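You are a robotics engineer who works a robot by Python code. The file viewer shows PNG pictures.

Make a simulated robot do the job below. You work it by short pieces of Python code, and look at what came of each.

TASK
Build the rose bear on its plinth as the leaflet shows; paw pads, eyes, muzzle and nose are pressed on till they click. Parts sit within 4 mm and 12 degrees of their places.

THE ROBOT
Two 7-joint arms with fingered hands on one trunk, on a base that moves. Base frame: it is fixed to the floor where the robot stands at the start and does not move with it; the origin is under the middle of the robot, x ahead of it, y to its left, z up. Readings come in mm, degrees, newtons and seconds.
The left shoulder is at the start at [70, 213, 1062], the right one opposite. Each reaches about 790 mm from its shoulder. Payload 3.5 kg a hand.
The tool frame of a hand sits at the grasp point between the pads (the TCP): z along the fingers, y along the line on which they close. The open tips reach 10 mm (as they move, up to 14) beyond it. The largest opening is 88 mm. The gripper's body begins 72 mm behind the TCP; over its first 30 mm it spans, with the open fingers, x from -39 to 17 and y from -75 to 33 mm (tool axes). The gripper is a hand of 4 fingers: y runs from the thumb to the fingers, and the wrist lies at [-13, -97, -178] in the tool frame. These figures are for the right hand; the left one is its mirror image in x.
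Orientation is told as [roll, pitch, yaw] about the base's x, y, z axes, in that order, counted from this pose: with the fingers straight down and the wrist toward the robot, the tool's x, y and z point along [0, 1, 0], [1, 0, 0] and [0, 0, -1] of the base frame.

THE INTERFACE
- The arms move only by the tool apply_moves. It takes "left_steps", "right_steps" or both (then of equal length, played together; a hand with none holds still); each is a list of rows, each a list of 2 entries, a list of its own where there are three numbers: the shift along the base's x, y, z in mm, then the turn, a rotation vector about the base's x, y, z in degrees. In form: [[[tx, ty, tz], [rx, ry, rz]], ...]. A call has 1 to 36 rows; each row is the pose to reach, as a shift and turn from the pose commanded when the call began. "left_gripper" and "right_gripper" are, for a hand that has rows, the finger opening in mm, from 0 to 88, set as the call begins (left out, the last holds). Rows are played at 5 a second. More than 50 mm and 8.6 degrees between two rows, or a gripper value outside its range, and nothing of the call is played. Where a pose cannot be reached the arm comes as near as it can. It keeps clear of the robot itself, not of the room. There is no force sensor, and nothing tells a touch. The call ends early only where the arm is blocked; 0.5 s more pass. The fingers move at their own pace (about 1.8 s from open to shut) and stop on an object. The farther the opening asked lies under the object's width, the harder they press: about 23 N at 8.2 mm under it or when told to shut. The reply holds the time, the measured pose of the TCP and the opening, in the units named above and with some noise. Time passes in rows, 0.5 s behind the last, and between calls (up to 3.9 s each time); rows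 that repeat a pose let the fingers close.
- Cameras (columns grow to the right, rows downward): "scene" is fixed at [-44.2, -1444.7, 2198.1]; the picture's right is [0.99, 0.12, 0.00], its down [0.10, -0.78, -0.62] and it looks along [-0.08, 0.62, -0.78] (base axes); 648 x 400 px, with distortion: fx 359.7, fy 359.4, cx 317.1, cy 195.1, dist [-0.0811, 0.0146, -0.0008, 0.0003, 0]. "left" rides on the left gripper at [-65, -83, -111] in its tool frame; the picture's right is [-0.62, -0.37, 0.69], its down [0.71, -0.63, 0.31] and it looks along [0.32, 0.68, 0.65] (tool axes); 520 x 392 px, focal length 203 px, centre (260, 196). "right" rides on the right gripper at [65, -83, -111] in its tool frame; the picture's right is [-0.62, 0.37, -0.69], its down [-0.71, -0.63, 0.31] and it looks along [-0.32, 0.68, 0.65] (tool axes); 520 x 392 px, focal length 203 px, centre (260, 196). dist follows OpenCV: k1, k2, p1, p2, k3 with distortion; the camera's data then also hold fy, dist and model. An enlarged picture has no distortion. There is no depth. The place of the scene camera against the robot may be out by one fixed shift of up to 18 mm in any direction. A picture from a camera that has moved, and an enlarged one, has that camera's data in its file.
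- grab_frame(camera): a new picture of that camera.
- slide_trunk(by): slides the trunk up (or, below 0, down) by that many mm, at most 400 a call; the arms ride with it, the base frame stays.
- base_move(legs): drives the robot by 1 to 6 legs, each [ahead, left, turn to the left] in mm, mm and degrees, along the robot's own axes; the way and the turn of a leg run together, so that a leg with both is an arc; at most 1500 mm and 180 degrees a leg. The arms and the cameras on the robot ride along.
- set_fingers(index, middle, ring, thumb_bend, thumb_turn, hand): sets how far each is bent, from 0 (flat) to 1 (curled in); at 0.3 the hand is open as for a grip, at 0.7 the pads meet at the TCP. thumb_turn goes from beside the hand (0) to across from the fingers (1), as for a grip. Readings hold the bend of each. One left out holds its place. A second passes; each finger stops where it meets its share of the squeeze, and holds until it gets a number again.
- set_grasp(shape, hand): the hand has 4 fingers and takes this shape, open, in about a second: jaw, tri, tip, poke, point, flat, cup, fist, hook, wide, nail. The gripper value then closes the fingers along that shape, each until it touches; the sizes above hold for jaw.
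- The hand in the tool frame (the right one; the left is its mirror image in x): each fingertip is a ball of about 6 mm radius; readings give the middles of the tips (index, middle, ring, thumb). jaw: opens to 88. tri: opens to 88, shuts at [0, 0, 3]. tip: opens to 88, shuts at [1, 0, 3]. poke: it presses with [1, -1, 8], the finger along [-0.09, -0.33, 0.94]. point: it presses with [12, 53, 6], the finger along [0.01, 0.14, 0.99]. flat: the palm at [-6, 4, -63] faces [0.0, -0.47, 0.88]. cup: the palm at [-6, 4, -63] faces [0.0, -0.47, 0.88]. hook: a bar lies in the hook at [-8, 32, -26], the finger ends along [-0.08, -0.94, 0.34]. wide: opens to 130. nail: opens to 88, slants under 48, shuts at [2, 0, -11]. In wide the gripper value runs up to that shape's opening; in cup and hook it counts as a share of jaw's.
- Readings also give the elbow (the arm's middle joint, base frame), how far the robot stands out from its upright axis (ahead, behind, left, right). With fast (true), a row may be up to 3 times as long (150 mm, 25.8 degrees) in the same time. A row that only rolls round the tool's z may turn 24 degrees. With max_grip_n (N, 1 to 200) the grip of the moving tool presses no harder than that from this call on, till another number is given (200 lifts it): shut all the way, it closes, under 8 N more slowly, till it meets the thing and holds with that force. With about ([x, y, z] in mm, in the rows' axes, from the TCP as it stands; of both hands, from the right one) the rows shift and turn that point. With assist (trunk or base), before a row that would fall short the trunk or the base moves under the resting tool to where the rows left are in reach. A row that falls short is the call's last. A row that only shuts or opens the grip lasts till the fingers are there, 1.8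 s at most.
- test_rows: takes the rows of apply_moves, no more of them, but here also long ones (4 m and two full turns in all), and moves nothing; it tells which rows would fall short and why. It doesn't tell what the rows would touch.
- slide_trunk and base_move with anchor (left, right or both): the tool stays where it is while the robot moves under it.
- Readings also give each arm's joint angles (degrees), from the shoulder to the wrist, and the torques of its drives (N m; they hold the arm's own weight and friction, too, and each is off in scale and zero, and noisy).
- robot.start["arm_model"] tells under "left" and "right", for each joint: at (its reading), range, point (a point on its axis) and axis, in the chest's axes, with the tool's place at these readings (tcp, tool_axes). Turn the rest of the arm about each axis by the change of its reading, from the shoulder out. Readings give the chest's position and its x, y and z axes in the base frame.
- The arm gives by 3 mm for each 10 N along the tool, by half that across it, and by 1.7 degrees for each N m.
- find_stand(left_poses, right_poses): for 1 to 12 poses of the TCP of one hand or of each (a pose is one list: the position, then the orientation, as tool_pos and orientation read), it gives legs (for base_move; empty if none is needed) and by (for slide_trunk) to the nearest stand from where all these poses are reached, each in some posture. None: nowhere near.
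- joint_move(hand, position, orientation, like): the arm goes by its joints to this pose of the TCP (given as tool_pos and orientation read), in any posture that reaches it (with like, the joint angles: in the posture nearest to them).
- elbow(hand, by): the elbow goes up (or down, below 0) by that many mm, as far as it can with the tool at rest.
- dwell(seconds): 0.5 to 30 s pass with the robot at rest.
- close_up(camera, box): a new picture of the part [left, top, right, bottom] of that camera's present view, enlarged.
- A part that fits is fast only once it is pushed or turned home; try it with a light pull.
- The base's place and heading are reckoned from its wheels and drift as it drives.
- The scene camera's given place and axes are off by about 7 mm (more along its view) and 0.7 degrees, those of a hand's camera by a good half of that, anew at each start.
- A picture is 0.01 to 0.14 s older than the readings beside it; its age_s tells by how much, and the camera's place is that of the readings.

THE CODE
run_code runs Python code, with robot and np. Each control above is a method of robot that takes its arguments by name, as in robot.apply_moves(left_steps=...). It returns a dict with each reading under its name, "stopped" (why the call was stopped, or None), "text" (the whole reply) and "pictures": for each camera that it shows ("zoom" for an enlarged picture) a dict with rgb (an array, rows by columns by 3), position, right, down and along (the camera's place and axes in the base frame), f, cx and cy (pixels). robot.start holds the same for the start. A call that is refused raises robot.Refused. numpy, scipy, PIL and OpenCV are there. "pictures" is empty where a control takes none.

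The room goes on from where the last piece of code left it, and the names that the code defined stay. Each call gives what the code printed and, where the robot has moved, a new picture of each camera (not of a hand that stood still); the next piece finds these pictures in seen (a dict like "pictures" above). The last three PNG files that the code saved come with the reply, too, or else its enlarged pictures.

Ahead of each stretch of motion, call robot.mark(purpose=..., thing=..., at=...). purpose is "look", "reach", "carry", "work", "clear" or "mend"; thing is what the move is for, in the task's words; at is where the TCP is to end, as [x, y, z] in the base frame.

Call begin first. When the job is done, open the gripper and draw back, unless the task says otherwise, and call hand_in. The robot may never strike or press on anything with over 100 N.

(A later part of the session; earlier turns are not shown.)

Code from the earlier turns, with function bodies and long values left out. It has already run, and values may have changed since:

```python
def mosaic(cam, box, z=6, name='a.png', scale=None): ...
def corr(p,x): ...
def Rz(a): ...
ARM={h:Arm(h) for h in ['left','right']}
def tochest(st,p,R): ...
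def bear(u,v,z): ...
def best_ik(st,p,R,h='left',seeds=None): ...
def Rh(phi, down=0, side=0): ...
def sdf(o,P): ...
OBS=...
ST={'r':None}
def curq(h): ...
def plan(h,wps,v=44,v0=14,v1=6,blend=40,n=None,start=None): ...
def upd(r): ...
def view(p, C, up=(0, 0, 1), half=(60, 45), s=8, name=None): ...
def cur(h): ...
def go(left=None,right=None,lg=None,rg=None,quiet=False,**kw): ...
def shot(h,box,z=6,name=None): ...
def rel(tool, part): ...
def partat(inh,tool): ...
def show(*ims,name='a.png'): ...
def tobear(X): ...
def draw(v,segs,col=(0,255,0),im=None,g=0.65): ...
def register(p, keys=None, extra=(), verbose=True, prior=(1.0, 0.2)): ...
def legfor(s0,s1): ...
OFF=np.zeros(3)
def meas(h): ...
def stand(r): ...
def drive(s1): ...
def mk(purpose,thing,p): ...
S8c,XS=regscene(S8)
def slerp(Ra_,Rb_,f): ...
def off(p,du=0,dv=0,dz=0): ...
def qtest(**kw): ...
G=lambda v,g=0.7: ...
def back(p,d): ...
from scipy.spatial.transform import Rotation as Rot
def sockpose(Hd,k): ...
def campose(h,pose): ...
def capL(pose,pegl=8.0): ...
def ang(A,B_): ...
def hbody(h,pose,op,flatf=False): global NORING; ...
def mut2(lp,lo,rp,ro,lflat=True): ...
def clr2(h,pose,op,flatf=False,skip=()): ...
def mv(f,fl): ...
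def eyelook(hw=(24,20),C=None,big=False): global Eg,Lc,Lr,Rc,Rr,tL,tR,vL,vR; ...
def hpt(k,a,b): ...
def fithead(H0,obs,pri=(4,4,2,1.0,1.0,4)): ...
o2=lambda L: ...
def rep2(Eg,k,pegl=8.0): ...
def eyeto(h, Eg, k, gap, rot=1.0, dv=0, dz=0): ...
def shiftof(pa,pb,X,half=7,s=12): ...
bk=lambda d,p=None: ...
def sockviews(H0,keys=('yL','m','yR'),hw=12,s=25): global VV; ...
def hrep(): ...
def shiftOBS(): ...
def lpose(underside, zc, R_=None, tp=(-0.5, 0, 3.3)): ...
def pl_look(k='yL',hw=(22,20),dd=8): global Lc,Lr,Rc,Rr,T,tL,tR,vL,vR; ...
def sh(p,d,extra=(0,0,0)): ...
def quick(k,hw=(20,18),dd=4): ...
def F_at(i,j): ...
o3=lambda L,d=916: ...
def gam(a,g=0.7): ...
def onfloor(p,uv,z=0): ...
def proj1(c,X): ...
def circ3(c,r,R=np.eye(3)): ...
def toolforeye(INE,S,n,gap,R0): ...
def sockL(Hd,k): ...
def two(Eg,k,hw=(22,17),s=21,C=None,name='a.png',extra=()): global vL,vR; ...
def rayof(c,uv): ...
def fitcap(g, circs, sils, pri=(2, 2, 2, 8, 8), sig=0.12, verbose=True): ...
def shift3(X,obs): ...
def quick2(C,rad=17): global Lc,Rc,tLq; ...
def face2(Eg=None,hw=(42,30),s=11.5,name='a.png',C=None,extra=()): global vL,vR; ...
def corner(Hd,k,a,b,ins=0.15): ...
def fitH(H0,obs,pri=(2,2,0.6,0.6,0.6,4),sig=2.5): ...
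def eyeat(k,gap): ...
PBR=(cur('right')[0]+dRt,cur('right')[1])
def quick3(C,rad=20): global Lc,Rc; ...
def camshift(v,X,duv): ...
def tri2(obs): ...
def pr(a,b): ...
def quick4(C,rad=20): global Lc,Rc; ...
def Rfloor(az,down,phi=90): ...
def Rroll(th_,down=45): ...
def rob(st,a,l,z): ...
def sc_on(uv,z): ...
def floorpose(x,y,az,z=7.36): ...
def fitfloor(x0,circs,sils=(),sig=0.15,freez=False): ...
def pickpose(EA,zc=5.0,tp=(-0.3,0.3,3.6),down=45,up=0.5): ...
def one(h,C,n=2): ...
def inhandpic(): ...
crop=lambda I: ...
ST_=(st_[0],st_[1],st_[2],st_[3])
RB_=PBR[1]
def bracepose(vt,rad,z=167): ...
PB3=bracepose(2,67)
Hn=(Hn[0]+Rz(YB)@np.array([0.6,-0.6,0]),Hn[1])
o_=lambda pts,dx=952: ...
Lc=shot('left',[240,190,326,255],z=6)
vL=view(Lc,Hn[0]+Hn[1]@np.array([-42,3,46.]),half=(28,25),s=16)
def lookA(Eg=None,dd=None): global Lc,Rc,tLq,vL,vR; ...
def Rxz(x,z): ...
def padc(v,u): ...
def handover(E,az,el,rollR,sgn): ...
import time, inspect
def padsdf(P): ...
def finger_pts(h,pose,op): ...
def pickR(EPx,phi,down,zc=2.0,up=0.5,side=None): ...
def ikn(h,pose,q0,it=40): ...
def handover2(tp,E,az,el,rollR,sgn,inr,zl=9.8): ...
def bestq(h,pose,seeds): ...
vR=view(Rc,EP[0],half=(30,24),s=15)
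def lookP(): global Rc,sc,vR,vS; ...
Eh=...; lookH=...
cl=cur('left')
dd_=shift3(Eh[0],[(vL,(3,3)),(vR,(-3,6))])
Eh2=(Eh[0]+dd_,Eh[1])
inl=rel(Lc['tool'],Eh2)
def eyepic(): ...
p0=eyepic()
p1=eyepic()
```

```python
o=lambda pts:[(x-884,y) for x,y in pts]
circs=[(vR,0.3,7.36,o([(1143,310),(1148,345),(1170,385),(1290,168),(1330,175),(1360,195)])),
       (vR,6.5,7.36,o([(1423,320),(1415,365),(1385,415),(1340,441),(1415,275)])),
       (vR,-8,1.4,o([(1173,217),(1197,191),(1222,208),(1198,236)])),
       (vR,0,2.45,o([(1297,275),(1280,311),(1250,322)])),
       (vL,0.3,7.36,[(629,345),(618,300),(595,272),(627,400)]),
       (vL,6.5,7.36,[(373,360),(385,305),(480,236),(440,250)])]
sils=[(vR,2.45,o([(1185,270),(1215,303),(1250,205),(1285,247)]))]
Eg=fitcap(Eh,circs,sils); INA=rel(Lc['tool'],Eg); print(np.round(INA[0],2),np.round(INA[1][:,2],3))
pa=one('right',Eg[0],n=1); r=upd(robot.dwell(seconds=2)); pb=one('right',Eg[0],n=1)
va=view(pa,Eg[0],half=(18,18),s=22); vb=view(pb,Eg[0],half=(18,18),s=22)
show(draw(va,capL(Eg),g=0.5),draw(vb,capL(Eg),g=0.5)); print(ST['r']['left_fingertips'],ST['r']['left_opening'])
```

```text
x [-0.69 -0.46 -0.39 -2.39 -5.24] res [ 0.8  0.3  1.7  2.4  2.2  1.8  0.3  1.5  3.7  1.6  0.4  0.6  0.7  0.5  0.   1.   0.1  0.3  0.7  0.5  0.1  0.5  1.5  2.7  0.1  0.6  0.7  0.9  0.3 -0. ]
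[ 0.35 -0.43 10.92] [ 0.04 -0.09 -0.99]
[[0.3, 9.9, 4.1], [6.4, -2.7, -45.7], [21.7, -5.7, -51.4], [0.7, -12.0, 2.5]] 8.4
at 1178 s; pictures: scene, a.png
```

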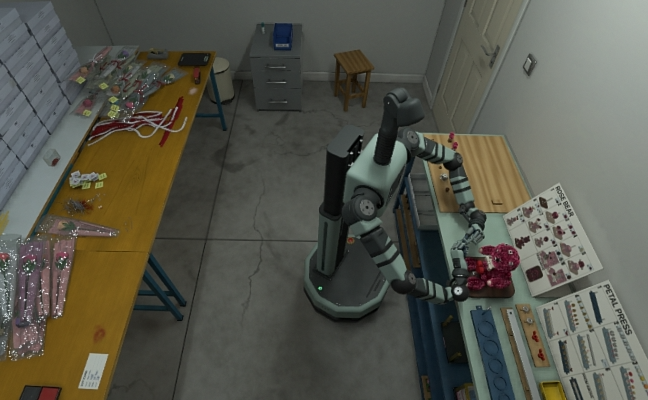

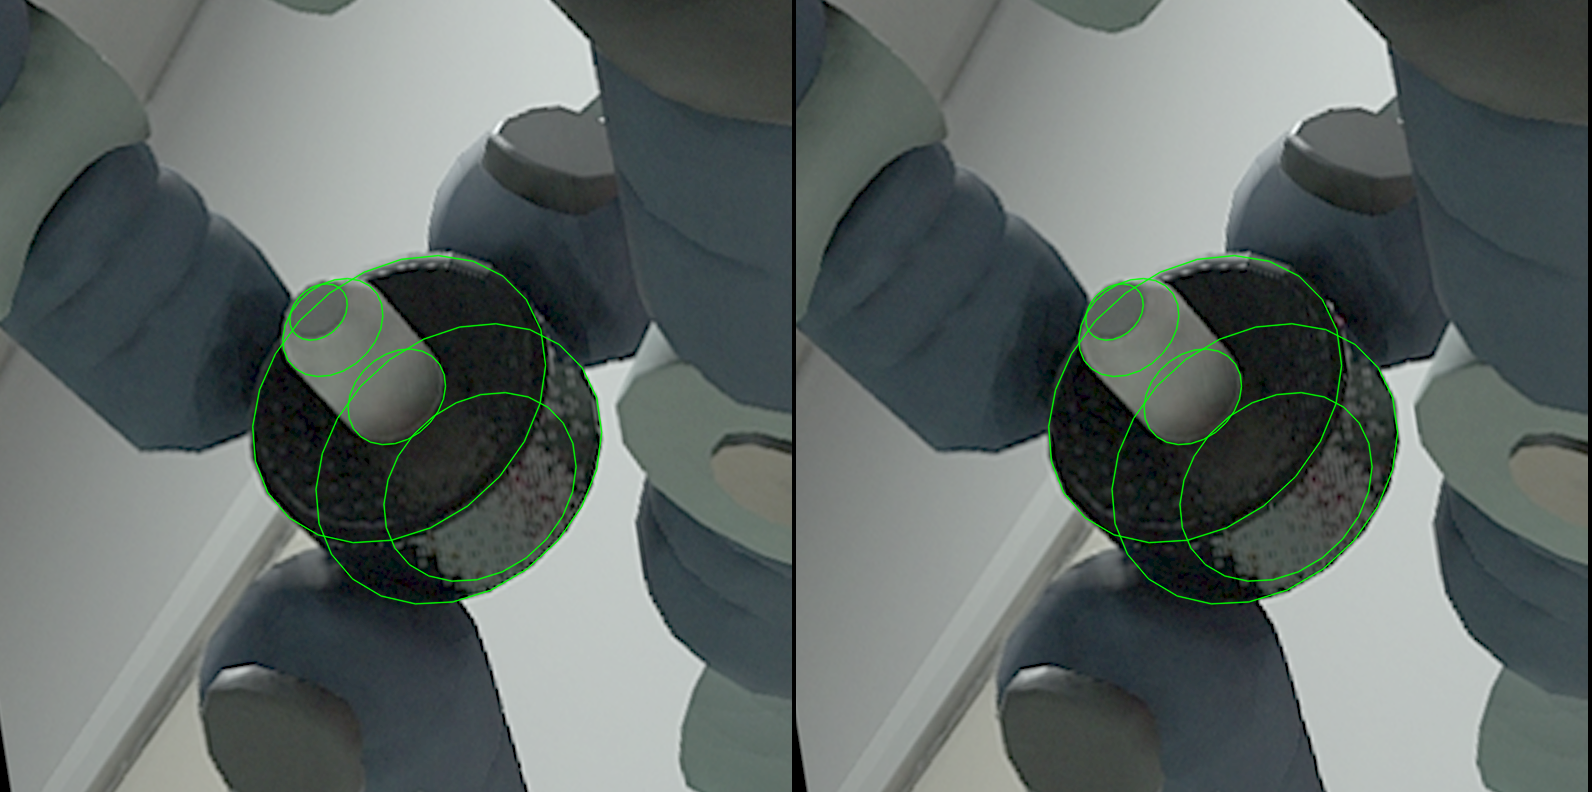

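```python
cl=cur('left'); cr_=cur('right')
SL,nL=sockpose(Hn,'yL')
tA=lambda gap: toolforeye(INA,SL,nL,gap,Rh(88,0))
W1=off(PBR,-160,-85,45)
wR=[back(cr_,28),(bear(-185,-25,170),slerp(cr_[1],W1[1],0.45)),W1]
wL=[back(cl,6),(bear(-128,80,160),slerp(cl[1],tA(40)[1],0.25)),(bear(-108,45,178),slerp(cl[1],tA(40)[1],0.8)),tA(36)]
pR1=plan('right',wR); pL1=plan('left',wL,v0=5); n=max(len(pR1),len(pL1)); print(len(pR1),len(pL1))
pR1=plan('right',wR,n=n); pL1=plan('left',wL,n=n,v0=5)
print([clr2('left',p,10) for p in pL1]); print([clr2('right',p,24) for p in pR1]); print([mut2(a,10,b,24,False)[0] for a,b in zip(pL1,pR1)])
print(qtest(left=pL1,right=pR1))
wR2=[off(PBR,-46,-72,30),off(PBR,-3,-34,4),off(PBR,5,-3,0),PB3]
pR2=plan('right',wR2,start=W1); pL2=plan('left',[tA(12.5)],start=tA(36),n=len(pR2))
print([clr2('right',p,88) for p in pR2]); print([mut2(a,10,b,88,False)[0] for a,b in zip(pL2,pR2)])
print(len(pR1)+len(pR2),qtest(left=pL1+pL2,right=pR1+pR2))
```

```text
17 24
[(37.2, 'armL'), (39.3, 'armL'), (44.1, 'armL'), (51.2, 'armL'), (56.3, 'armL'), (57.5, 'armL'), (58.3, 'armL'), (58.5, 'armL'), (58.7, 'armL'), (59.2, 'armL'), (60.0, 'armL'), (61.0, 'armL'), (62.3, 'armL'), (63.8, 'armL'), (65.5, 'armL'), (67.5, 'armL'), (66.1, 'head'), (61.5, 'head'), (54.3, 'head'), (46.1, 'head'), (38.1, 'head'), (33.5, 'head'), (31.2, 'head'), (30.1, 'head')]
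[(35.0, 'pad2'), (40.4, 'pad1'), (44.3, 'pad1'), (47.1, 'pad1'), (50.4, 'pad1'), (54.1, 'pad1'), (57.5, 'pad2'), (60.0, 'pad2'), (62.8, 'pad2'), (65.9, 'pad2'), (67.8, 'pad2'), (68.1, 'pad2'), (67.3, 'pad2'), (67.1, 'pad2'), (67.7, 'pad2'), (69.6, 'pad2'), (73.1, 'pad2'), (78.6, 'pad2'), (86.9, 'pad2'), (97.0, 'pad2'), (109.4, 'pad2'), (113.4, 'armR'), (114.6, 'head'), (115.0, 'head')]
[11.7, 22.4, 30.4, 35.4, 41.0, 47.0, 52.9, 58.0, 62.8, 65.3, 67.2, 68.6, 69.5, 68.9, 70.0, 72.8, 77.0, 81.9, 84.1, 86.5, 89.1, 91.1, 92.3, 92.8]
(True, 'test: every row is in reach')
[(81.1, 'head'), (65.2, 'head'), (43.7, 'head'), (30.4, 'head'), (19.1, 'head'), (14.3, 'head'), (11.2, 'head'), (9.5, 'head'), (8.4, 'head')]
[82.4, 89.8, 99.0, 113.2, 100.1, 72.9, 57.7, 51.3, 48.9]
33 (True, 'test: every row is in reach')
at 1178 s; pictures: scene
```

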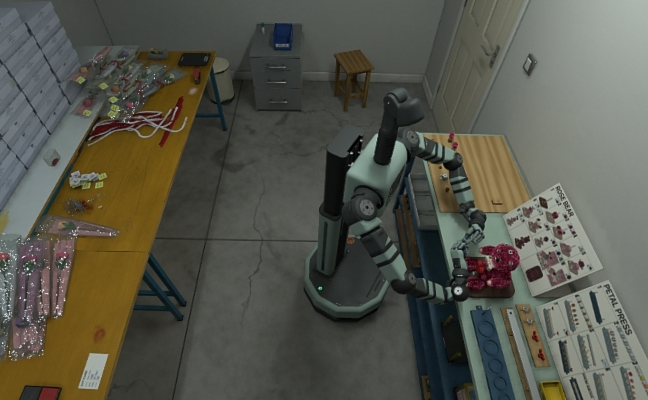

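```python
wL=[back(cl,6),(bear(-128,80,160),slerp(cl[1],tA(40)[1],0.25)),(bear(-108,45,178),slerp(cl[1],tA(40)[1],0.8)),tA(36),tA(14)]
pL1=plan('left',wL,v0=5,v1=4); n=len(pL1); pR1=plan('right',wR,n=n); print(n)
print(min(clr2('left',p,10) for p in pL1),min(mut2(a,10,b,24,False)[0] for a,b in zip(pL1,pR1)),[np.round(tobear(partat(INA,p)[0]),0).tolist() for p in pL1[-6:]])
mk('mend','eye (to its socket)',tA(14)[0])
r=go(left=pL1,right=pR1)
r=upd(robot.set_grasp(shape='jaw',hand='right'))
mk('reach','head (brace for pressing the eye)',PB3[0])
r=go(right=plan('right',wR2,v1=4),max_grip_n=200)
print(ST['r']['left_fingertips'],ST['r']['right_fingertips'])
Rr=register(shot('right',[225,40,390,392],z=3)); Lr=register(shot('left',[240,262,400,392],z=3))
```

```text
25
(8.4, 'head') 11.5 [[-87.0, 34.0, 175.0], [-81.0, 29.0, 176.0], [-75.0, 24.0, 177.0], [-65.0, 22.0, 177.0], [-55.0, 22.0, 178.0], [-51.0, 22.0, 178.0]]
t 1184.6 left [ 586.48 -669.81  972.8 ] [92.4, -2.0, -81.9] err [-0.05  0.17 -0.45] [ 0.14  0.26 -0.16] open 0.2 q [103, 0, 38, 106, -23, 96, -150] chest 1145.3
t 1184.6 right [ 537.37 -837.92 1010.7 ] [-12.0, 0.0, 52.5] err [-1.1  -0.53 -0.87] [-0.    0.   -0.01] open 23.6 q [134, 26, 23, 85, -2, -37, -87] chest 1145.3
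t 1188.2 right [ 691.11 -720.62  966.7 ] [-12.0, 0.0, 52.5] err [-0.74 -1.33 -0.31] [-0.   -0.   -0.01] open 88.0 q [106, -3, 33, 36, 0, -47, -75] chest 1144.9
[[-2.0, 3.4, 2.8], [6.4, -2.7, -45.7], [21.7, -5.7, -51.4], [-0.1, -5.9, 3.1]] [[4.2, 50.1, 1.5], [-8.6, 50.7, 3.8], [-24.3, 50.5, -0.2], [0.3, -49.8, 1.8]]
reg right 294 d [-0.84 -0.19 -0.46  0.02  0.04 -0.01] rms 0.05 true-cmd [-1.59 -0.4  -0.88] [ 0.02  0.07 -0.07]
no matches
at 1188 s; pictures: scene, right, left, 6560_zoom.png, 6561_zoom.png, 6562_zoom.png
```

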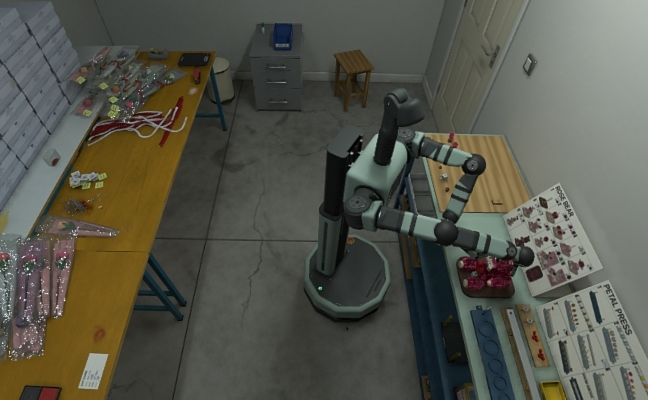

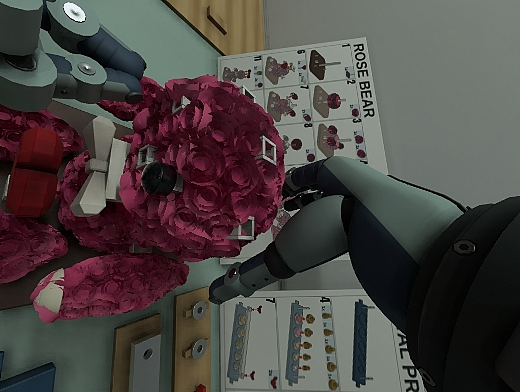

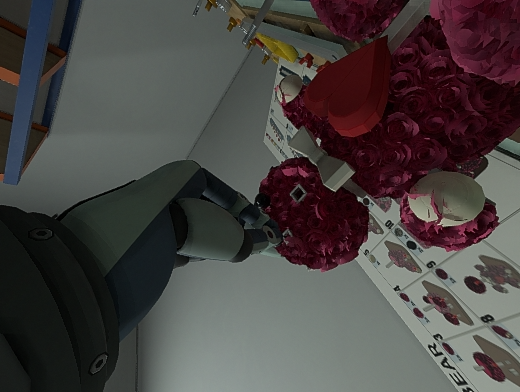

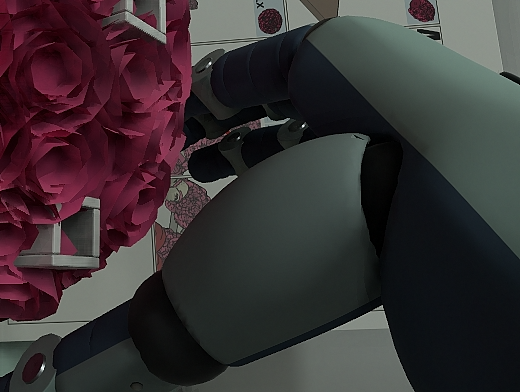

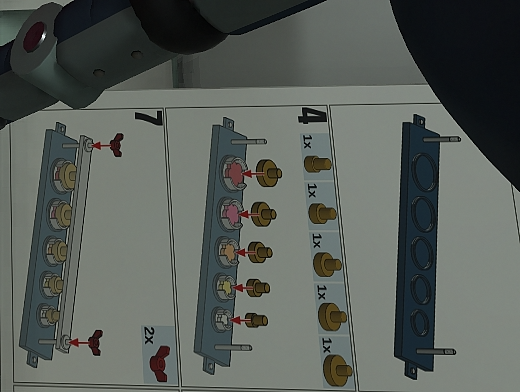

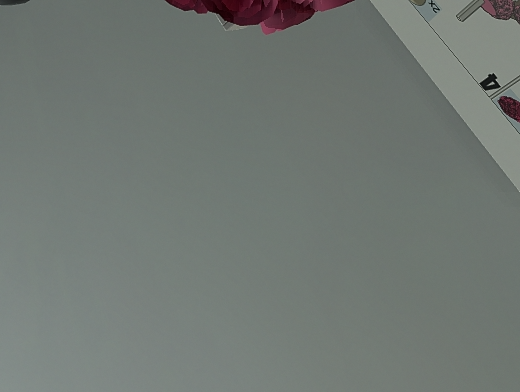

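```python
sc=corr(mosaic('scene',[295,290,403,356],z=6,name=None),XS)
sc2=corr(mosaic('scene',[440,235,548,301],z=6,name=None),XS)
show(gam(sc['rgb']),gam(sc2['rgb']))
print(ST['r']['left_opening'],ST['r']['robot x, y, heading'],ST['r']['trunk travel left (down, up)'],ST['r']['stands out'])
```

```text
0.2 [53.2, -447.0, -24.4] [-708.0, 132.0] [725.0, 265.0, 277.0, 273.0]
at 1188 s; pictures: a.png
```

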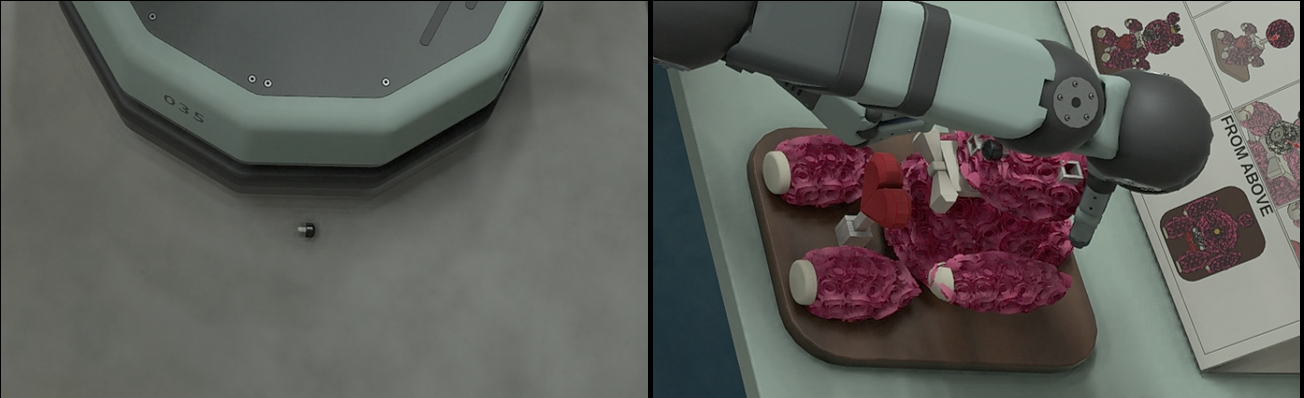

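```python
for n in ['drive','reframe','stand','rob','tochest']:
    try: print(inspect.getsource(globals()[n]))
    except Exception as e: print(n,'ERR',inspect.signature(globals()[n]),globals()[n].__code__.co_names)
X=onfloor(sc,(307,230),7.4); print(X)
v=view(sc,X,up=(1,0,0),half=(40,30),s=14)
EF=floorpose(X[0],X[1],185)
show(G(v),draw(v,capL(EF)))
print(ST_,OFF,stand() if 0 else '',[ (k,OBS[k]) for k in ('table','board','wall')])
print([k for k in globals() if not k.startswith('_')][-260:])
```

```text
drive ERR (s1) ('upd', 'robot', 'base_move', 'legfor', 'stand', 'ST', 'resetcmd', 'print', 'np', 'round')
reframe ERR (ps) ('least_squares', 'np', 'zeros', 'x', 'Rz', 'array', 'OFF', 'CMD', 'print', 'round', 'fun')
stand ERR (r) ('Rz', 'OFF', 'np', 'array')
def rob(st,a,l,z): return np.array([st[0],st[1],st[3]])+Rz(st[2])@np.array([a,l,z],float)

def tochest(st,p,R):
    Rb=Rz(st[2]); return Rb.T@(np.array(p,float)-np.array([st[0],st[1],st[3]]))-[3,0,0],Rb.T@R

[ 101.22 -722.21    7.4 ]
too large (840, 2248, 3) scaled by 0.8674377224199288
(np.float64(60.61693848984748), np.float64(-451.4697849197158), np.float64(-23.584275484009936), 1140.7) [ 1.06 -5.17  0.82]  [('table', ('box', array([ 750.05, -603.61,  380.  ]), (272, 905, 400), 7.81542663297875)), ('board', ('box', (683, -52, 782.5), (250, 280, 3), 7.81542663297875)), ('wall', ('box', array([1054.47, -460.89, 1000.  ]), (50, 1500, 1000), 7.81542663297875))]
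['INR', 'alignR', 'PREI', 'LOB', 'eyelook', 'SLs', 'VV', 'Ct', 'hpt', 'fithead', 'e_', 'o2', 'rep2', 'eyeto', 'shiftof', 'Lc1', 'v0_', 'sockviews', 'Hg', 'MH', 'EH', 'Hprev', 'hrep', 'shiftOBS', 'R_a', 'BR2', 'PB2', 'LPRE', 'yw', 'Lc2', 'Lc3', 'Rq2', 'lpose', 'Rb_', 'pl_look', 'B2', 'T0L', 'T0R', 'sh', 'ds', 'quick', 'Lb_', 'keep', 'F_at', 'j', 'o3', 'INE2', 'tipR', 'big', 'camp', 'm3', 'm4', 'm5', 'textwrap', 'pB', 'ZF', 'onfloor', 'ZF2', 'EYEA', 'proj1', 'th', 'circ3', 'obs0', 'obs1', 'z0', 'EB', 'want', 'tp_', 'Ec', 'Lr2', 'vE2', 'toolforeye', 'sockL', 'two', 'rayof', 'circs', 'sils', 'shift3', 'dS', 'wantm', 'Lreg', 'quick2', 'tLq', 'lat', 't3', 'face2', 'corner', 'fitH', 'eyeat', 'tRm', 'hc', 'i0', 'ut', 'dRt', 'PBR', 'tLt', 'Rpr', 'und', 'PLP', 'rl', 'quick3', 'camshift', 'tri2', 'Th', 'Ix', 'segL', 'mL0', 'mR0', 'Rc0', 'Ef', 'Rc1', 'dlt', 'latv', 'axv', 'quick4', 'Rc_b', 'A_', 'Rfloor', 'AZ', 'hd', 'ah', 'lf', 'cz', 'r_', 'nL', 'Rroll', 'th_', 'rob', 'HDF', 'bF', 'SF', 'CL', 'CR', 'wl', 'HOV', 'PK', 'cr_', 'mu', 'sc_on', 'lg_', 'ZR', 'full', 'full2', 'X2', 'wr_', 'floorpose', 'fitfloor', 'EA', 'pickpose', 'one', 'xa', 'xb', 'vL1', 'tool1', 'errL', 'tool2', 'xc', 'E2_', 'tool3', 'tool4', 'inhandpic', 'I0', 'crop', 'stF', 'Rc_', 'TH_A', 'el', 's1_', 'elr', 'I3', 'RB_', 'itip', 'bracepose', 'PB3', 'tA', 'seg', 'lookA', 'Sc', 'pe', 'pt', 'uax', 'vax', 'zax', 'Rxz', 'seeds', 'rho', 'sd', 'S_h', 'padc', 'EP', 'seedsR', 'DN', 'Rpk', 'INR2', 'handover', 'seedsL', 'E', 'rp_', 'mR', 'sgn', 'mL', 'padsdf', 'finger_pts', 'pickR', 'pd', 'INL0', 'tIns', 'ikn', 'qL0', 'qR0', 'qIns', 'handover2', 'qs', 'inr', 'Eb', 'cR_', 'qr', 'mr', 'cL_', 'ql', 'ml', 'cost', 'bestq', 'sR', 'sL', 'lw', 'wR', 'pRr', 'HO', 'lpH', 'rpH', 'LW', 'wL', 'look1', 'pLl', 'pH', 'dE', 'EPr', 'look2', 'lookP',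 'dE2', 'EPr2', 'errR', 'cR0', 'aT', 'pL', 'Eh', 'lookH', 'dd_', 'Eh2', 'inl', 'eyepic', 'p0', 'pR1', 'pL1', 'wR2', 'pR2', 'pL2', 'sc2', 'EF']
at 1188 s; pictures: a.png
```

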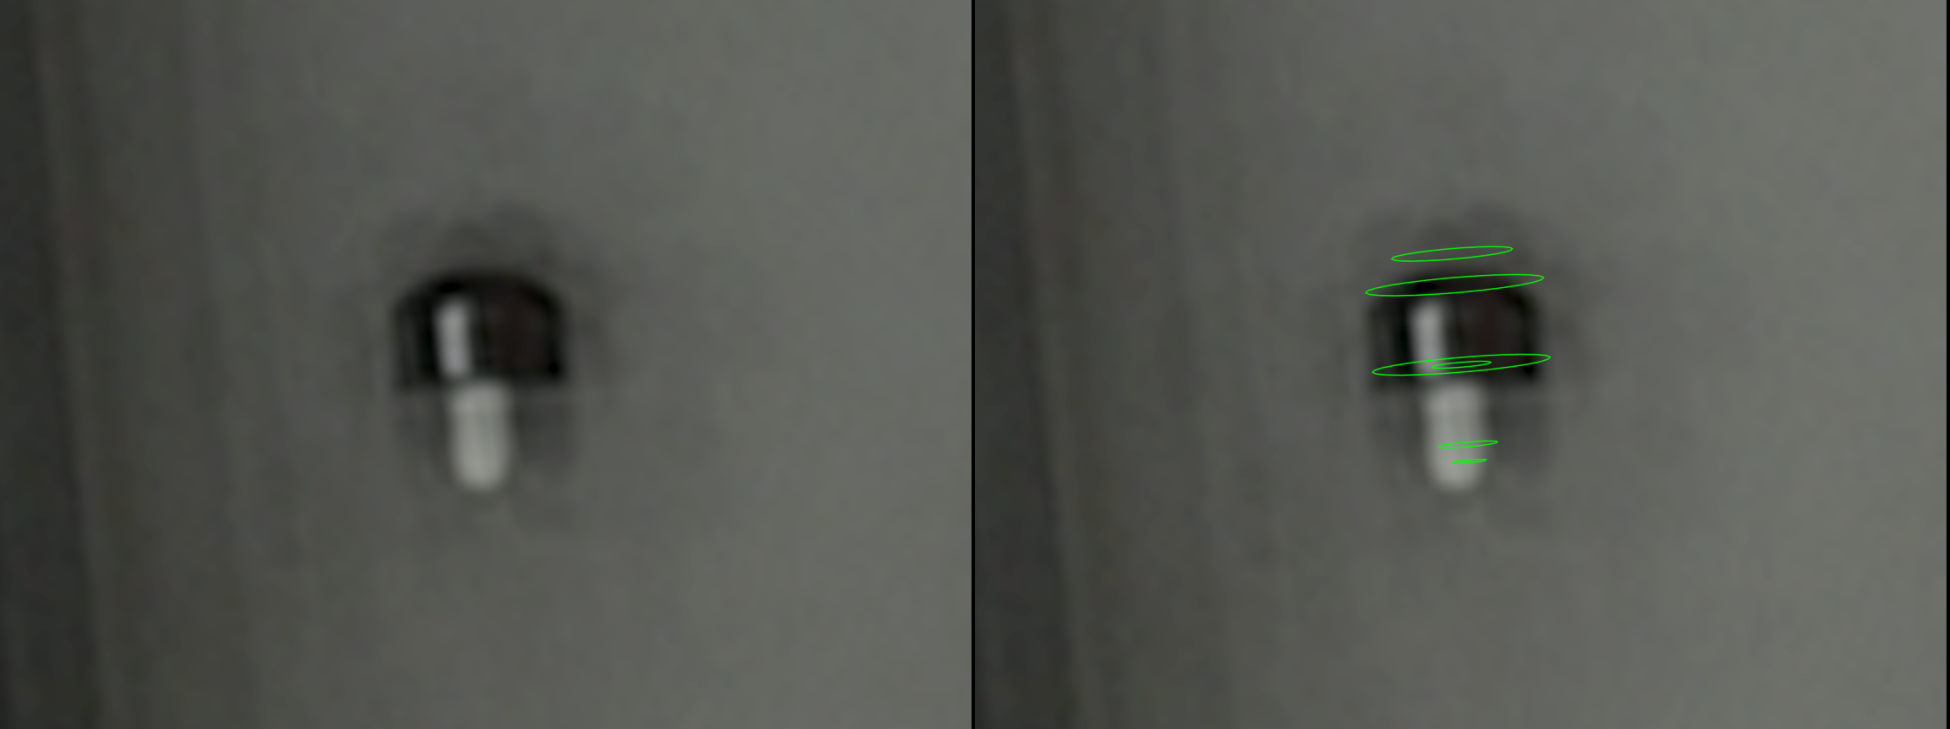

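```python
for k in ['HDF','bF','SF','CL','CR','HOV','PK','stF','EA','AZ','ZF','ZF2','ZR','tool3','tool4']:
    print(k,globals()[k])
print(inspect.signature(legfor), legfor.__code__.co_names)
print(robot.start['text'][:1500] if 'text' in robot.start else robot.start.keys())
sc3=corr(mosaic('scene',[250,170,510,400],z=3,name=None),XS)
seg=[]
for x in range(-400,601,200): seg.append((np.array([x,-1200,0.]),np.array([x,200,0.])))
for y in range(-1200,201,200): seg.append((np.array([-400,y,0.]),np.array([600,y,0.])))
show(gam(sc3['rgb']),draw(sc3,seg))
```

```text
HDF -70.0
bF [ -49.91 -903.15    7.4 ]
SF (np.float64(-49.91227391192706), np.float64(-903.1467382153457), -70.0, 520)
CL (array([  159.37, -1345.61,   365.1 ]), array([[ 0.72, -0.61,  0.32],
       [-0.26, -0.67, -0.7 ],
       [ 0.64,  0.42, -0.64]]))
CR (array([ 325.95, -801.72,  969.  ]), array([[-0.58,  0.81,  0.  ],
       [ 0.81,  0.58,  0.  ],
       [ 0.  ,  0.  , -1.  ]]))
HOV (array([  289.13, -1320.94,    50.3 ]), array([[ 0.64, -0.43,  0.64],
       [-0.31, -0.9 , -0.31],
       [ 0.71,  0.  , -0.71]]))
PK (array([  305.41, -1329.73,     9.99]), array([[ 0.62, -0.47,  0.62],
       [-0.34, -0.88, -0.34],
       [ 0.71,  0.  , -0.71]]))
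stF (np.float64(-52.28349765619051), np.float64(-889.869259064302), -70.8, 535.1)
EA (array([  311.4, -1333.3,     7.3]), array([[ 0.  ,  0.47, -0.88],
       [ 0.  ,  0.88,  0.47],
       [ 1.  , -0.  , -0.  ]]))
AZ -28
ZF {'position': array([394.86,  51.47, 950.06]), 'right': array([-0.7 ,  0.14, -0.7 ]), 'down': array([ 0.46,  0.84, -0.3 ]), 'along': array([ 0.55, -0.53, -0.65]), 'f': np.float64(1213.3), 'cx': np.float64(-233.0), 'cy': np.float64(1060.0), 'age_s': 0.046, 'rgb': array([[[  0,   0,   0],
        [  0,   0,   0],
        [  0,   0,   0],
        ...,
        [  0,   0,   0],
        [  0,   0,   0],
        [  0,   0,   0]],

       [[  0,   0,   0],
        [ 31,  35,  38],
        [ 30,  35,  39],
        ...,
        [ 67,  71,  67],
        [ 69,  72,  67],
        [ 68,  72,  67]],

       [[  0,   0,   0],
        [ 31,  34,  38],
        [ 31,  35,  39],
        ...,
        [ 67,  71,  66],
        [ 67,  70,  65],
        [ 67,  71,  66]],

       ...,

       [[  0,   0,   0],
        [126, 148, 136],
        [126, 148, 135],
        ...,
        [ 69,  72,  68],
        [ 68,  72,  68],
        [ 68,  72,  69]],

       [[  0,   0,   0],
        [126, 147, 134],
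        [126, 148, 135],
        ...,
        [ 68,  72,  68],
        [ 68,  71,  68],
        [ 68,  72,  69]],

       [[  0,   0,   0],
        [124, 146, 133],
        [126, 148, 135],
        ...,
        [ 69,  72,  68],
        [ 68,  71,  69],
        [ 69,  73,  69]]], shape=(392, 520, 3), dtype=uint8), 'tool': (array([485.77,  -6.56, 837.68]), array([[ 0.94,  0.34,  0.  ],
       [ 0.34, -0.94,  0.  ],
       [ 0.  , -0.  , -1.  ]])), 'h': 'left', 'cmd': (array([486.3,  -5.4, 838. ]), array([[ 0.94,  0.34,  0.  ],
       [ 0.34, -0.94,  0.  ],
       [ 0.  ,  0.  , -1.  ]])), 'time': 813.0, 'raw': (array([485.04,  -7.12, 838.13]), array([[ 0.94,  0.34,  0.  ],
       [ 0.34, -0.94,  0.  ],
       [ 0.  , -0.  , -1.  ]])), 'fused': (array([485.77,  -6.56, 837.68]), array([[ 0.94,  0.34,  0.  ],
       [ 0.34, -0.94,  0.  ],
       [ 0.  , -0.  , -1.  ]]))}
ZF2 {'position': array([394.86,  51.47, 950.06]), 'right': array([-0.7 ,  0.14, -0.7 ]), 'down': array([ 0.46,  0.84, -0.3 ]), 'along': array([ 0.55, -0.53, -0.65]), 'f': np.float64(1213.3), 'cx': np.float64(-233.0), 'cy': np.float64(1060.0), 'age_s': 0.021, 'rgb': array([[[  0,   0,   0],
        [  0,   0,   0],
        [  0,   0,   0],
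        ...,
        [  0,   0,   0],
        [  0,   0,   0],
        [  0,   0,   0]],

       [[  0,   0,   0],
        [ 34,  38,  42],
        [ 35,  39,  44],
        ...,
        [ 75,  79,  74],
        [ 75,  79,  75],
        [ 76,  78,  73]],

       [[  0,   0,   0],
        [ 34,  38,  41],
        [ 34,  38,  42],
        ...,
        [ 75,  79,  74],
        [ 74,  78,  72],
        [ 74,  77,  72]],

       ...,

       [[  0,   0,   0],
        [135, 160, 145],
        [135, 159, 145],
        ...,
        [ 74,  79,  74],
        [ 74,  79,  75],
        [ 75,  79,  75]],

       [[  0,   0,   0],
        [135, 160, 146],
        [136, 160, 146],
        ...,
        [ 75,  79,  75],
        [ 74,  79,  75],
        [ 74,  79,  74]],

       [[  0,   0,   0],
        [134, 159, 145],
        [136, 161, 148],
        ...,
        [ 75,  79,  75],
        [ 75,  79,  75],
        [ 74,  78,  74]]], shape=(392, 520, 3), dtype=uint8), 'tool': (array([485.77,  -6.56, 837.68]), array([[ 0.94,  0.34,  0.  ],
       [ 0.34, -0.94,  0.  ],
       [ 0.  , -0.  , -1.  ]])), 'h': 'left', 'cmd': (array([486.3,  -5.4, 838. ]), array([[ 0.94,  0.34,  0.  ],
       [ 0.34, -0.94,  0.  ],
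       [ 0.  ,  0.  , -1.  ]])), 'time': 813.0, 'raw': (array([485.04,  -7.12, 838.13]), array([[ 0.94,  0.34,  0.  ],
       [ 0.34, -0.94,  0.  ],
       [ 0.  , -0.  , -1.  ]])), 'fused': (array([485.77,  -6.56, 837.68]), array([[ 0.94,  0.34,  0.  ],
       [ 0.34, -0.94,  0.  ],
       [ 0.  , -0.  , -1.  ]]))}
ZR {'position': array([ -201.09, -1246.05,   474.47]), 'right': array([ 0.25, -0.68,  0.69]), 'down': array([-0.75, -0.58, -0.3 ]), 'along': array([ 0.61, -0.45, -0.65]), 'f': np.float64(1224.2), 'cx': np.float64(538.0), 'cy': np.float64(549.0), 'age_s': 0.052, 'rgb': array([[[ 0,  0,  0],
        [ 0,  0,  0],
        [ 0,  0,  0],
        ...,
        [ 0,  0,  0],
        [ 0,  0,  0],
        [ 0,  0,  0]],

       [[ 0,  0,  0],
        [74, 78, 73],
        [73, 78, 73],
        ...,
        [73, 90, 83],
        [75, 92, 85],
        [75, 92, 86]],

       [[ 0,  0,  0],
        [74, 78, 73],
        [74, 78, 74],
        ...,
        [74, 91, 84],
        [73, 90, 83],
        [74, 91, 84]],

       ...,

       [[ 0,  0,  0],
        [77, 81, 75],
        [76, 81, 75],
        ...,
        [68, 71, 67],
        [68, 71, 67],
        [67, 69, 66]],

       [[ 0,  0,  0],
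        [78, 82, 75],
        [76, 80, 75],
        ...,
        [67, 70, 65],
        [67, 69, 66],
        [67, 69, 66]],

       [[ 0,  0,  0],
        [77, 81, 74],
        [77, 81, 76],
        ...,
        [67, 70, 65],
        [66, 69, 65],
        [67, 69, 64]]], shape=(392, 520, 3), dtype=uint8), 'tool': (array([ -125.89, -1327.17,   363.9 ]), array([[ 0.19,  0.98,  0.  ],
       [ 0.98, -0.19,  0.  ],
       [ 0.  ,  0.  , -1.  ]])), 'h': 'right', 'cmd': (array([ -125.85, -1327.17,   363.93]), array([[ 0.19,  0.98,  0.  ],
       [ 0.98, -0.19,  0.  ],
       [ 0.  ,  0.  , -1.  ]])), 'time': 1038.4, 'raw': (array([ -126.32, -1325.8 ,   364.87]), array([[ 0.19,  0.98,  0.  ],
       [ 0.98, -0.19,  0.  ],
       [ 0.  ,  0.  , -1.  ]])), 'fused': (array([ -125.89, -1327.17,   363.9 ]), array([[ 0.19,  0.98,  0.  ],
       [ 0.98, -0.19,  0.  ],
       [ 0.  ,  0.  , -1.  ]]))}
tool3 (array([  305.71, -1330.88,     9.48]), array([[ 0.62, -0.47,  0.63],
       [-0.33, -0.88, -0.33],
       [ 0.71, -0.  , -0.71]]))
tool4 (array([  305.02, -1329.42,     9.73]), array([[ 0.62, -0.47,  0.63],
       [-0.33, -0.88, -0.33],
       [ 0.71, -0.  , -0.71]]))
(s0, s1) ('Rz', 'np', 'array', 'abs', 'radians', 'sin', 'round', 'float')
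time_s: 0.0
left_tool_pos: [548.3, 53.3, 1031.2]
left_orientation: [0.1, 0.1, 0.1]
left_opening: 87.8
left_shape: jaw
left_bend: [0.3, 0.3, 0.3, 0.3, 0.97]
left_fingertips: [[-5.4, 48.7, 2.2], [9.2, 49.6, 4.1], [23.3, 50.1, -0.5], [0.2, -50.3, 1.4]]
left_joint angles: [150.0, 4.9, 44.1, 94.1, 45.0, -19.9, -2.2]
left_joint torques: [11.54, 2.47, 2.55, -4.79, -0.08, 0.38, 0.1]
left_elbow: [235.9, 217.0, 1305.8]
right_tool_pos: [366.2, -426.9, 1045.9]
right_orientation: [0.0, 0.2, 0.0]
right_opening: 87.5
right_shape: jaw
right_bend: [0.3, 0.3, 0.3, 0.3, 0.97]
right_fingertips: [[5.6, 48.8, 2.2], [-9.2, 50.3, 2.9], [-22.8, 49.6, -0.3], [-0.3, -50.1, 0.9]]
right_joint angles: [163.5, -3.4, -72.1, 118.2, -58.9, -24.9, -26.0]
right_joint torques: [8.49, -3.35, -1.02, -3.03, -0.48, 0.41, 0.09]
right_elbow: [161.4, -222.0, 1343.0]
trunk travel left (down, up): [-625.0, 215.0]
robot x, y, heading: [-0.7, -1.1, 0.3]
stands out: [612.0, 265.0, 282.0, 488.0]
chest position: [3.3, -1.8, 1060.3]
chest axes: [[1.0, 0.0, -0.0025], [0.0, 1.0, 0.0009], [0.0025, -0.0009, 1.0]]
at 1188 s; pictures: a.png
```

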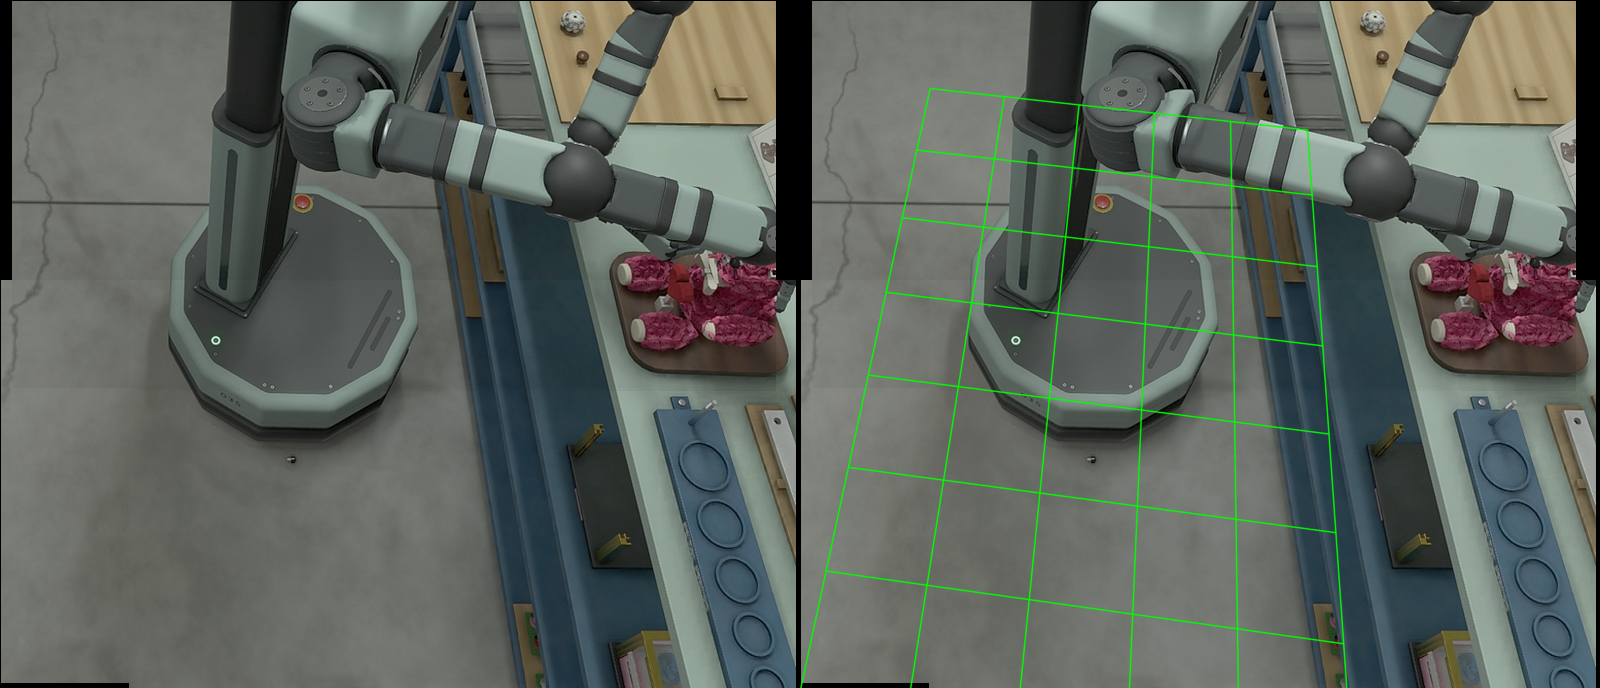

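```python
Xc=tri=onfloor(v,(560,440),7.4); print(Xc)
EF=floorpose(Xc[0],Xc[1],181.5)
TH=70
def floorpick(EFx,th=TH,zc=4.0,up=0.2):
    a=-EFx[1][:,2]; R=Rfloor(np.degrees(np.arctan2(a[1],a[0])),th,-90)
    return (EFx[0]-a*zc+[0,0,up]-R@np.array([0,0.3,3.15]),R)
PKr=floorpick(EF); INF=rel(PKr,EF); print(INF)
s0=stand(ST['r']); print(s0)
def stback(d,z,dl=0): 
    p=np.array(s0[:2])+(Rz(s0[2])@np.array([-d,dl,0]))[:2]; return (p[0],p[1],s0[2],z)
for d in (200,250,300,350):
    for z in (520,580,640):
        st=stback(d,z); m,q=best_ik(st,PKr[0],PKr[1],'right',[(90,40,0,80,0,0,30),(60,30,40,80,0,0,30),(120,20,-30,80,0,0,60)])
        P,rr=hbody('right',PKr,20); cb=(np.hypot(P[:,0]-st[0],P[:,1]-st[1])-rr-270).min()
        print(d,z,round(m),None if q is None else np.round(q).astype(int),round(cb))
tI=lambda gap,rho=0: toolforeye(INF,SL,nL,gap,Rot.from_rotvec(-nL*np.radians(rho)).as_matrix()@Rh(-90,TH))
for rho in (-30,-15,0,15,30):
    t=tI(4.3,rho); m,q=bestq('right',t,[curq('right'),(120,10,20,60,0,-30,-120),(100,30,60,60,0,-30,-120)])
    tl=(SL+nL*(4.3+10.1+8),Rh(88,0,-1.4))
    print(rho,round(m),None if q is None else np.round(q).astype(int),mut2(tl,0,t,12,False),clr2('right',t,12,skip=('head',)),np.round(tobear(campose('right',t)['position'])))
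```

```text
[  99.79 -722.21    7.4 ]
(array([-3.69,  0.3 ,  4.71]), array([[-0.34,  0.  ,  0.94],
       [ 0.  ,  1.  , -0.  ],
       [-0.94, -0.  , -0.34]]))
(np.float64(60.61551483008393), np.float64(-451.3697950542649), np.float64(-23.584275484009936), 1144.9)
200 520 15 [80 -8 22 85 64  1 66] 57
200 580 17 [66 -6 26 65 67  5 56] 57
200 640 13 [ 48 -10  24  33  65   2  41] 57
250 520 16 [78 -7 24 71 66 -3 54] 105
250 580 14 [63 -9 24 48 66 -2 44] 105
250 640 5 [ 44 -18 -23  23  41 -37  65] 105
300 520 14 [ 74  -9  21  54  66 -10  43] 153
300 580 6 [ 57 -17  -4  29  54 -30  47] 153
300 640 -1 None 153
350 520 6 [ 66 -17  -3  31  56 -35  41] 201
350 580 -1 None 201
350 640 -1 None 201
-30 16 [ 125   -7   40   69   26  -40 -123] (-2.9, 15, 0) (25.4, 'earsL') [-147.   -6.  292.]
-15 25 [ 121    2   42   69   15  -45 -120] (-3.8, 15, 0) (26.4, 'earsL') [-147.  -34.  281.]
0 33 [ 114   10   46   65    5  -51 -117] (-4.2, 15, 0) (29.5, 'earsL') [-148.  -59.  262.]
15 38 [ 105   15   52   60   -3  -58 -113] (-4.1, 15, 0) (32.0, 'earsL') [-148.  -79.  238.]
30 41 [  93   18   63   52  -11  -66 -109] (-3.4, 15, 0) (35.1, 'earsL') [-148.  -91.  209.]
at 1188 s; pictures: none, as the robot has not moved
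```

```python
def bestq2(st,h,pose,seeds):
    out=[]
    for s in seeds:
        q,e,m=ARM[h].ik(*tochest(st,pose[0],pose[1]),s,it=40)
        if e<2: out.append((m,np.array(q)))
    return max(out,key=lambda x:x[0]) if out else (-1,None)
sdF=[(66,-6,26,65,67,5,56),(60,30,40,80,0,0,30),(100,20,-30,80,30,-30,60),(60,20,60,80,60,30,30)]
for d,dl in ((200,0),(180,80),(150,150),(100,200),(200,150)):
    for z in (560,620):
        st=stback(d,z,dl); m,q=bestq2(st,'right',PKr,sdF); m2,q2=bestq2(st,'right',back(PKr,60),sdF)
        P,rr=hbody('right',PKr,20); cb=(np.hypot(P[:,0]-st[0],P[:,1]-st[1])-rr-270).min()
        print(d,dl,z,round(m),None if q is None else np.round(q).astype(int),round(m2),round(cb))
P,rr=hbody('right',PKr,20); dS=sc['position']-EF[0]; dS/=np.linalg.norm(dS)
print('scene ray clearance',np.round(np.linalg.norm(np.cross(P-EF[0],dS),axis=1)-rr))
print('floor clearance',np.round((P[:,2]-rr)))
```

```text
200 0 560 16 [70 -7 24 72 66  3 60] 16 57
200 0 620 15 [55 -8 27 46 66  5 46] 15 57
180 80 560 25 [73  3 19 82 59 11 60] 24 73
180 80 620 25 [60  2 20 62 57 10 51] 25 73
150 150 560 31 [73 13 14 88 53 20 57] 29 91
150 150 620 33 [61 11 17 69 51 17 51] 30 91
100 200 560 36 [72 21 10 93 48 29 56] 33 93
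100 200 620 39 [60 18 13 76 45 25 51] 35 93
200 150 560 32 [74 12 16 78 52 13 49] 30 129
200 150 620 32 [61  9 17 58 50  9 43] 31 129
scene ray clearance [ 11.  19.  22.  23.  26.  29.  10.  13.  17.  -2.   3.  -0.   7.  -2.  -2.  10.  23.  29.  34.  40.  29.  50.  72. 114. 132.   4.  11.  -4.  11.]
floor clearance [ -0.  12.  34.  47.  59.  70.  52.  64.  75.  38.  52.  68.  80.  38.  38.   1.  16.  31.  45.  61.  74.  84. 101. 137.  74.  33.  37.  37.  44.]
at 1188 s; pictures: none, as the robot has not moved
```

```python
def carry(pose,sa,sb):
    # pose that rides with the robot from stand sa to stand sb
    R=Rz(sb[2]-sa[2]); return (np.array([sb[0],sb[1],sb[3]])+R@(pose[0]-np.array([sa[0],sa[1],sa[3]])),R@pose[1])
cl=cur('left')
for d,dl,z in ((230,130,600),(260,100,580),(280,120,560),(250,150,590),(300,80,540)):
    st=stback(d,z,dl); m,q=bestq2(st,'right',PKr,sdF+[(61,9,17,58,50,9,43)])
    out=[]
    for LP in ((bear(-130,50,180),Rh(88,10,-15)),(bear(-150,70,180),Rh(88,15,-25))):
        lp=carry(LP,s0,(st[0],st[1],st[2],s0[3]-200)); P,rr=hbody('left',lp,88); ml,ql=bestq('left',LP,[curq('left')])
        out.append((round(float((sdf(OBS['table'],P)-rr).min())),round(ml)))
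    print(d,dl,z,round(m),None if q is None else np.round(q).astype(int),out)
```

```text
230 130 600 30 [64  7 18 57 53  6 42] [(70, 16), (82, -1)]
260 100 580 27 [66  4 21 54 57  2 40] [(112, 16), (123, -1)]
280 120 560 28 [70  6 19 55 56  0 37] [(118, 16), (130, -1)]
250 150 590 32 [65 10 20 54 52  5 36] [(77, 16), (88, -1)]
300 80 540 23 [73  0 19 54 59 -5 39] [(156, 16), (168, -1)]
at 1188 s; pictures: none, as the robot has not moved
```

```python
SF2=stback(260,590,130)
for LP in ((bear(-125,50,180),Rh(88,10,-15)),(bear(-125,70,185),Rh(88,20,-10)),(bear(-125,80,185),Rh(88,15,-25)),(bear(-125,80,185),Rh(75,15,-20)),(bear(-120,90,185),Rh(88,10,-35))):
    lp=carry(LP,s0,(SF2[0],SF2[1],SF2[2],s0[3]-200)); P,rr=hbody('left',lp,88); ml,ql=bestq('left',LP,[curq('left'),(90,30,60,110,0,60,-120)])
    print(round(float((sdf(OBS['table'],P)-rr).min())),round(ml),None if ql is None else np.round(ql))
def floorpick(EFx,th=TH,zc=4.0,up=0.0,roll=3.5):
    a=-EFx[1][:,2]; R=Rfloor(np.degrees(np.arctan2(a[1],a[0])),th,-90)
    Rr_=Rot.from_rotvec(a*np.radians(roll)).as_matrix()@R
    if (Rr_@np.array([0,-1,0]))[2]<0: Rr_=Rot.from_rotvec(-a*np.radians(roll)).as_matrix()@R
    return (EFx[0]-a*zc+[0,0,up]-Rr_@np.array([0,0.3,3.15]),Rr_)
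PKr=floorpick(EF); HOVr=back(PKr,85)
CRp=carry(HOVr,SF2,s0); print(CRp[0],np.round(HOVr[0]))
cr_=cur('right')
wR=[off(PBR,5,-3,0),off(PBR,-3,-34,4),off(PBR,-46,-72,30),(off(PBR,-170,-95,40)[0],slerp(RB_,CRp[1],0.15)),(np.array([350,-890,880.]),slerp(RB_,CRp[1],0.55)),CRp]
pR1=plan('right',wR); n=len(pR1); print(n,ang(RB_,CRp[1]))
LP=(bear(-125,70,185),Rh(88,20,-10))
pL1=plan('left',[off(cur('left'),-25,0,0),LP],n=n)
print([clr2('right',p,88) for p in pR1]); print(qtest(left=pL1,right=pR1))
```

```text
91 16 [ 123.   -3.   29.  128.  -15.   84. -120.]
95 12 [  89.   30.   79.  132.   29.   80. -131.]
82 -1 None
89 10 [131. -13.  25. 134.  16.  90. -64.]
69 0 [123. -23.  16. 132.  75. 106. -11.]
[ 320.32 -949.24  644.96] [ 134. -726.   90.]
25 141.69415306031405
[(10.6, 'head'), (13.7, 'head'), (18.6, 'head'), (31.4, 'head'), (48.3, 'head'), (73.4, 'head'), (87.9, 'pad2'), (99.6, 'armR'), (91.0, 'pad2'), (70.8, 'pad2'), (76.7, 'pad2'), (91.0, 'pad2'), (95.2, 'press'), (107.2, 'press'), (113.9, 'press'), (116.7, 'press'), (122.6, 'press'), (129.0, 'press'), (116.5, 'press'), (101.2, 'press'), (88.5, 'table'), (80.6, 'table'), (77.0, 'table'), (75.4, 'table'), (74.7, 'table')]
(True, 'test: every row is in reach')
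at 1188 s; pictures: scene
```

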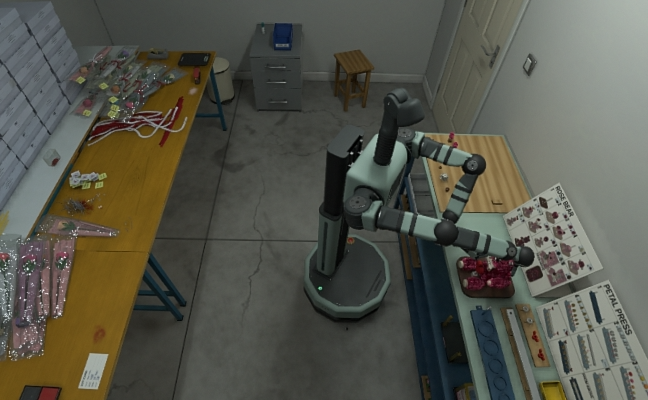

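```python
mk('mend','eye (fallen on the floor)',PKr[0])
r=go(left=pL1,right=pR1)
r=upd(robot.set_grasp(shape='tip',hand='right'))
s1=stand(ST['r']); print(s1, legfor(s1,SF2))
```

```text
t 1194.3 left [ 519.95 -626.05  981.8 ] [69.7, -2.0, -94.8] err [0.93 0.54 0.32] [-0.1  0.3 -0. ] open 0.2 q [100, 27, 56, 133, -18, 81, -157] chest 1145.1
t 1194.3 right [ 319.97 -952.13  643.7 ] [-20.2, 3.6, -89.2] err [-0.35 -2.88 -1.26] [0.09 0.2  0.13] open 88.0 q [82, 12, 21, 70, 56, 2, 36] chest 1145.1
(np.float64(60.61551483008393), np.float64(-451.3697950542649), np.float64(-23.584275484009936), 1145.1) [-260.0, 130.0, 0.0]
at 1195 s; pictures: scene, right, left
```

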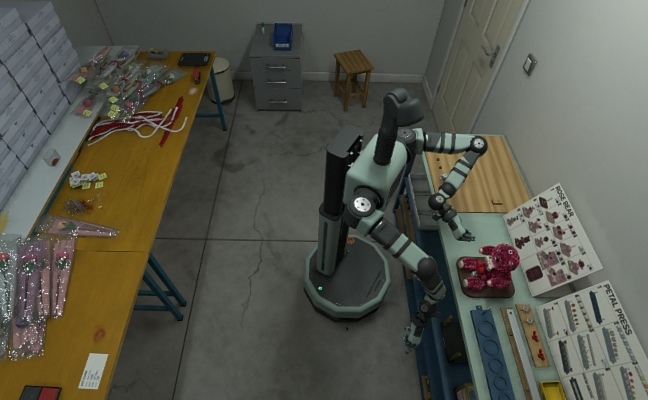

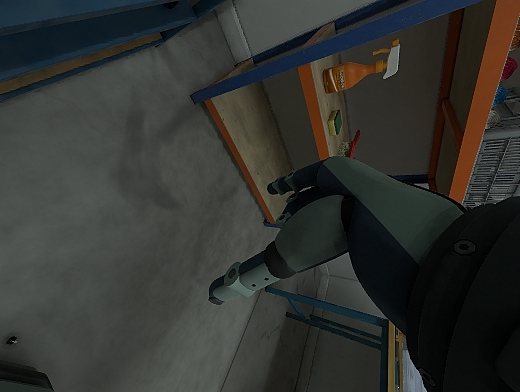

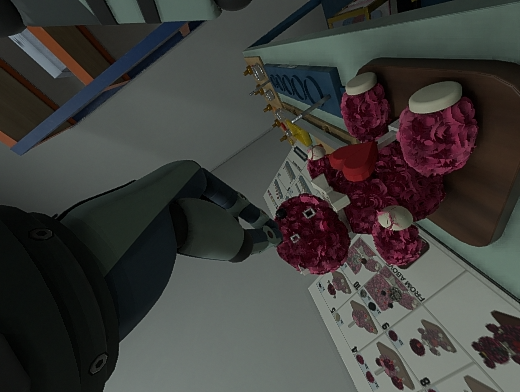

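```python
drive(SF2)
s1=stand(ST['r']); print(s1)
for h in ('left','right'):
    P,rr=hbody(h,meas(h),88); P=P.copy(); P[:,2]=500; print(h,np.round(meas(h)[0]),round(float((sdf(OBS['table'],P)-rr).min())))
print(ST['r']['left_elbow'],ST['r']['right_elbow'])
```

```text
stand [-112.9 -235.5  -23.8 1145.9] None
(np.float64(-112.87506516196848), np.float64(-235.51783501215345), np.float64(-23.78427548400994), 1145.9)
left [ 341. -410.  983.] 87
right [ 140. -735.  645.] 224
[325.7, -74.7, 1177.1] [93.1, -613.4, 1077.6]
at 1198 s; pictures: scene, right, left
```

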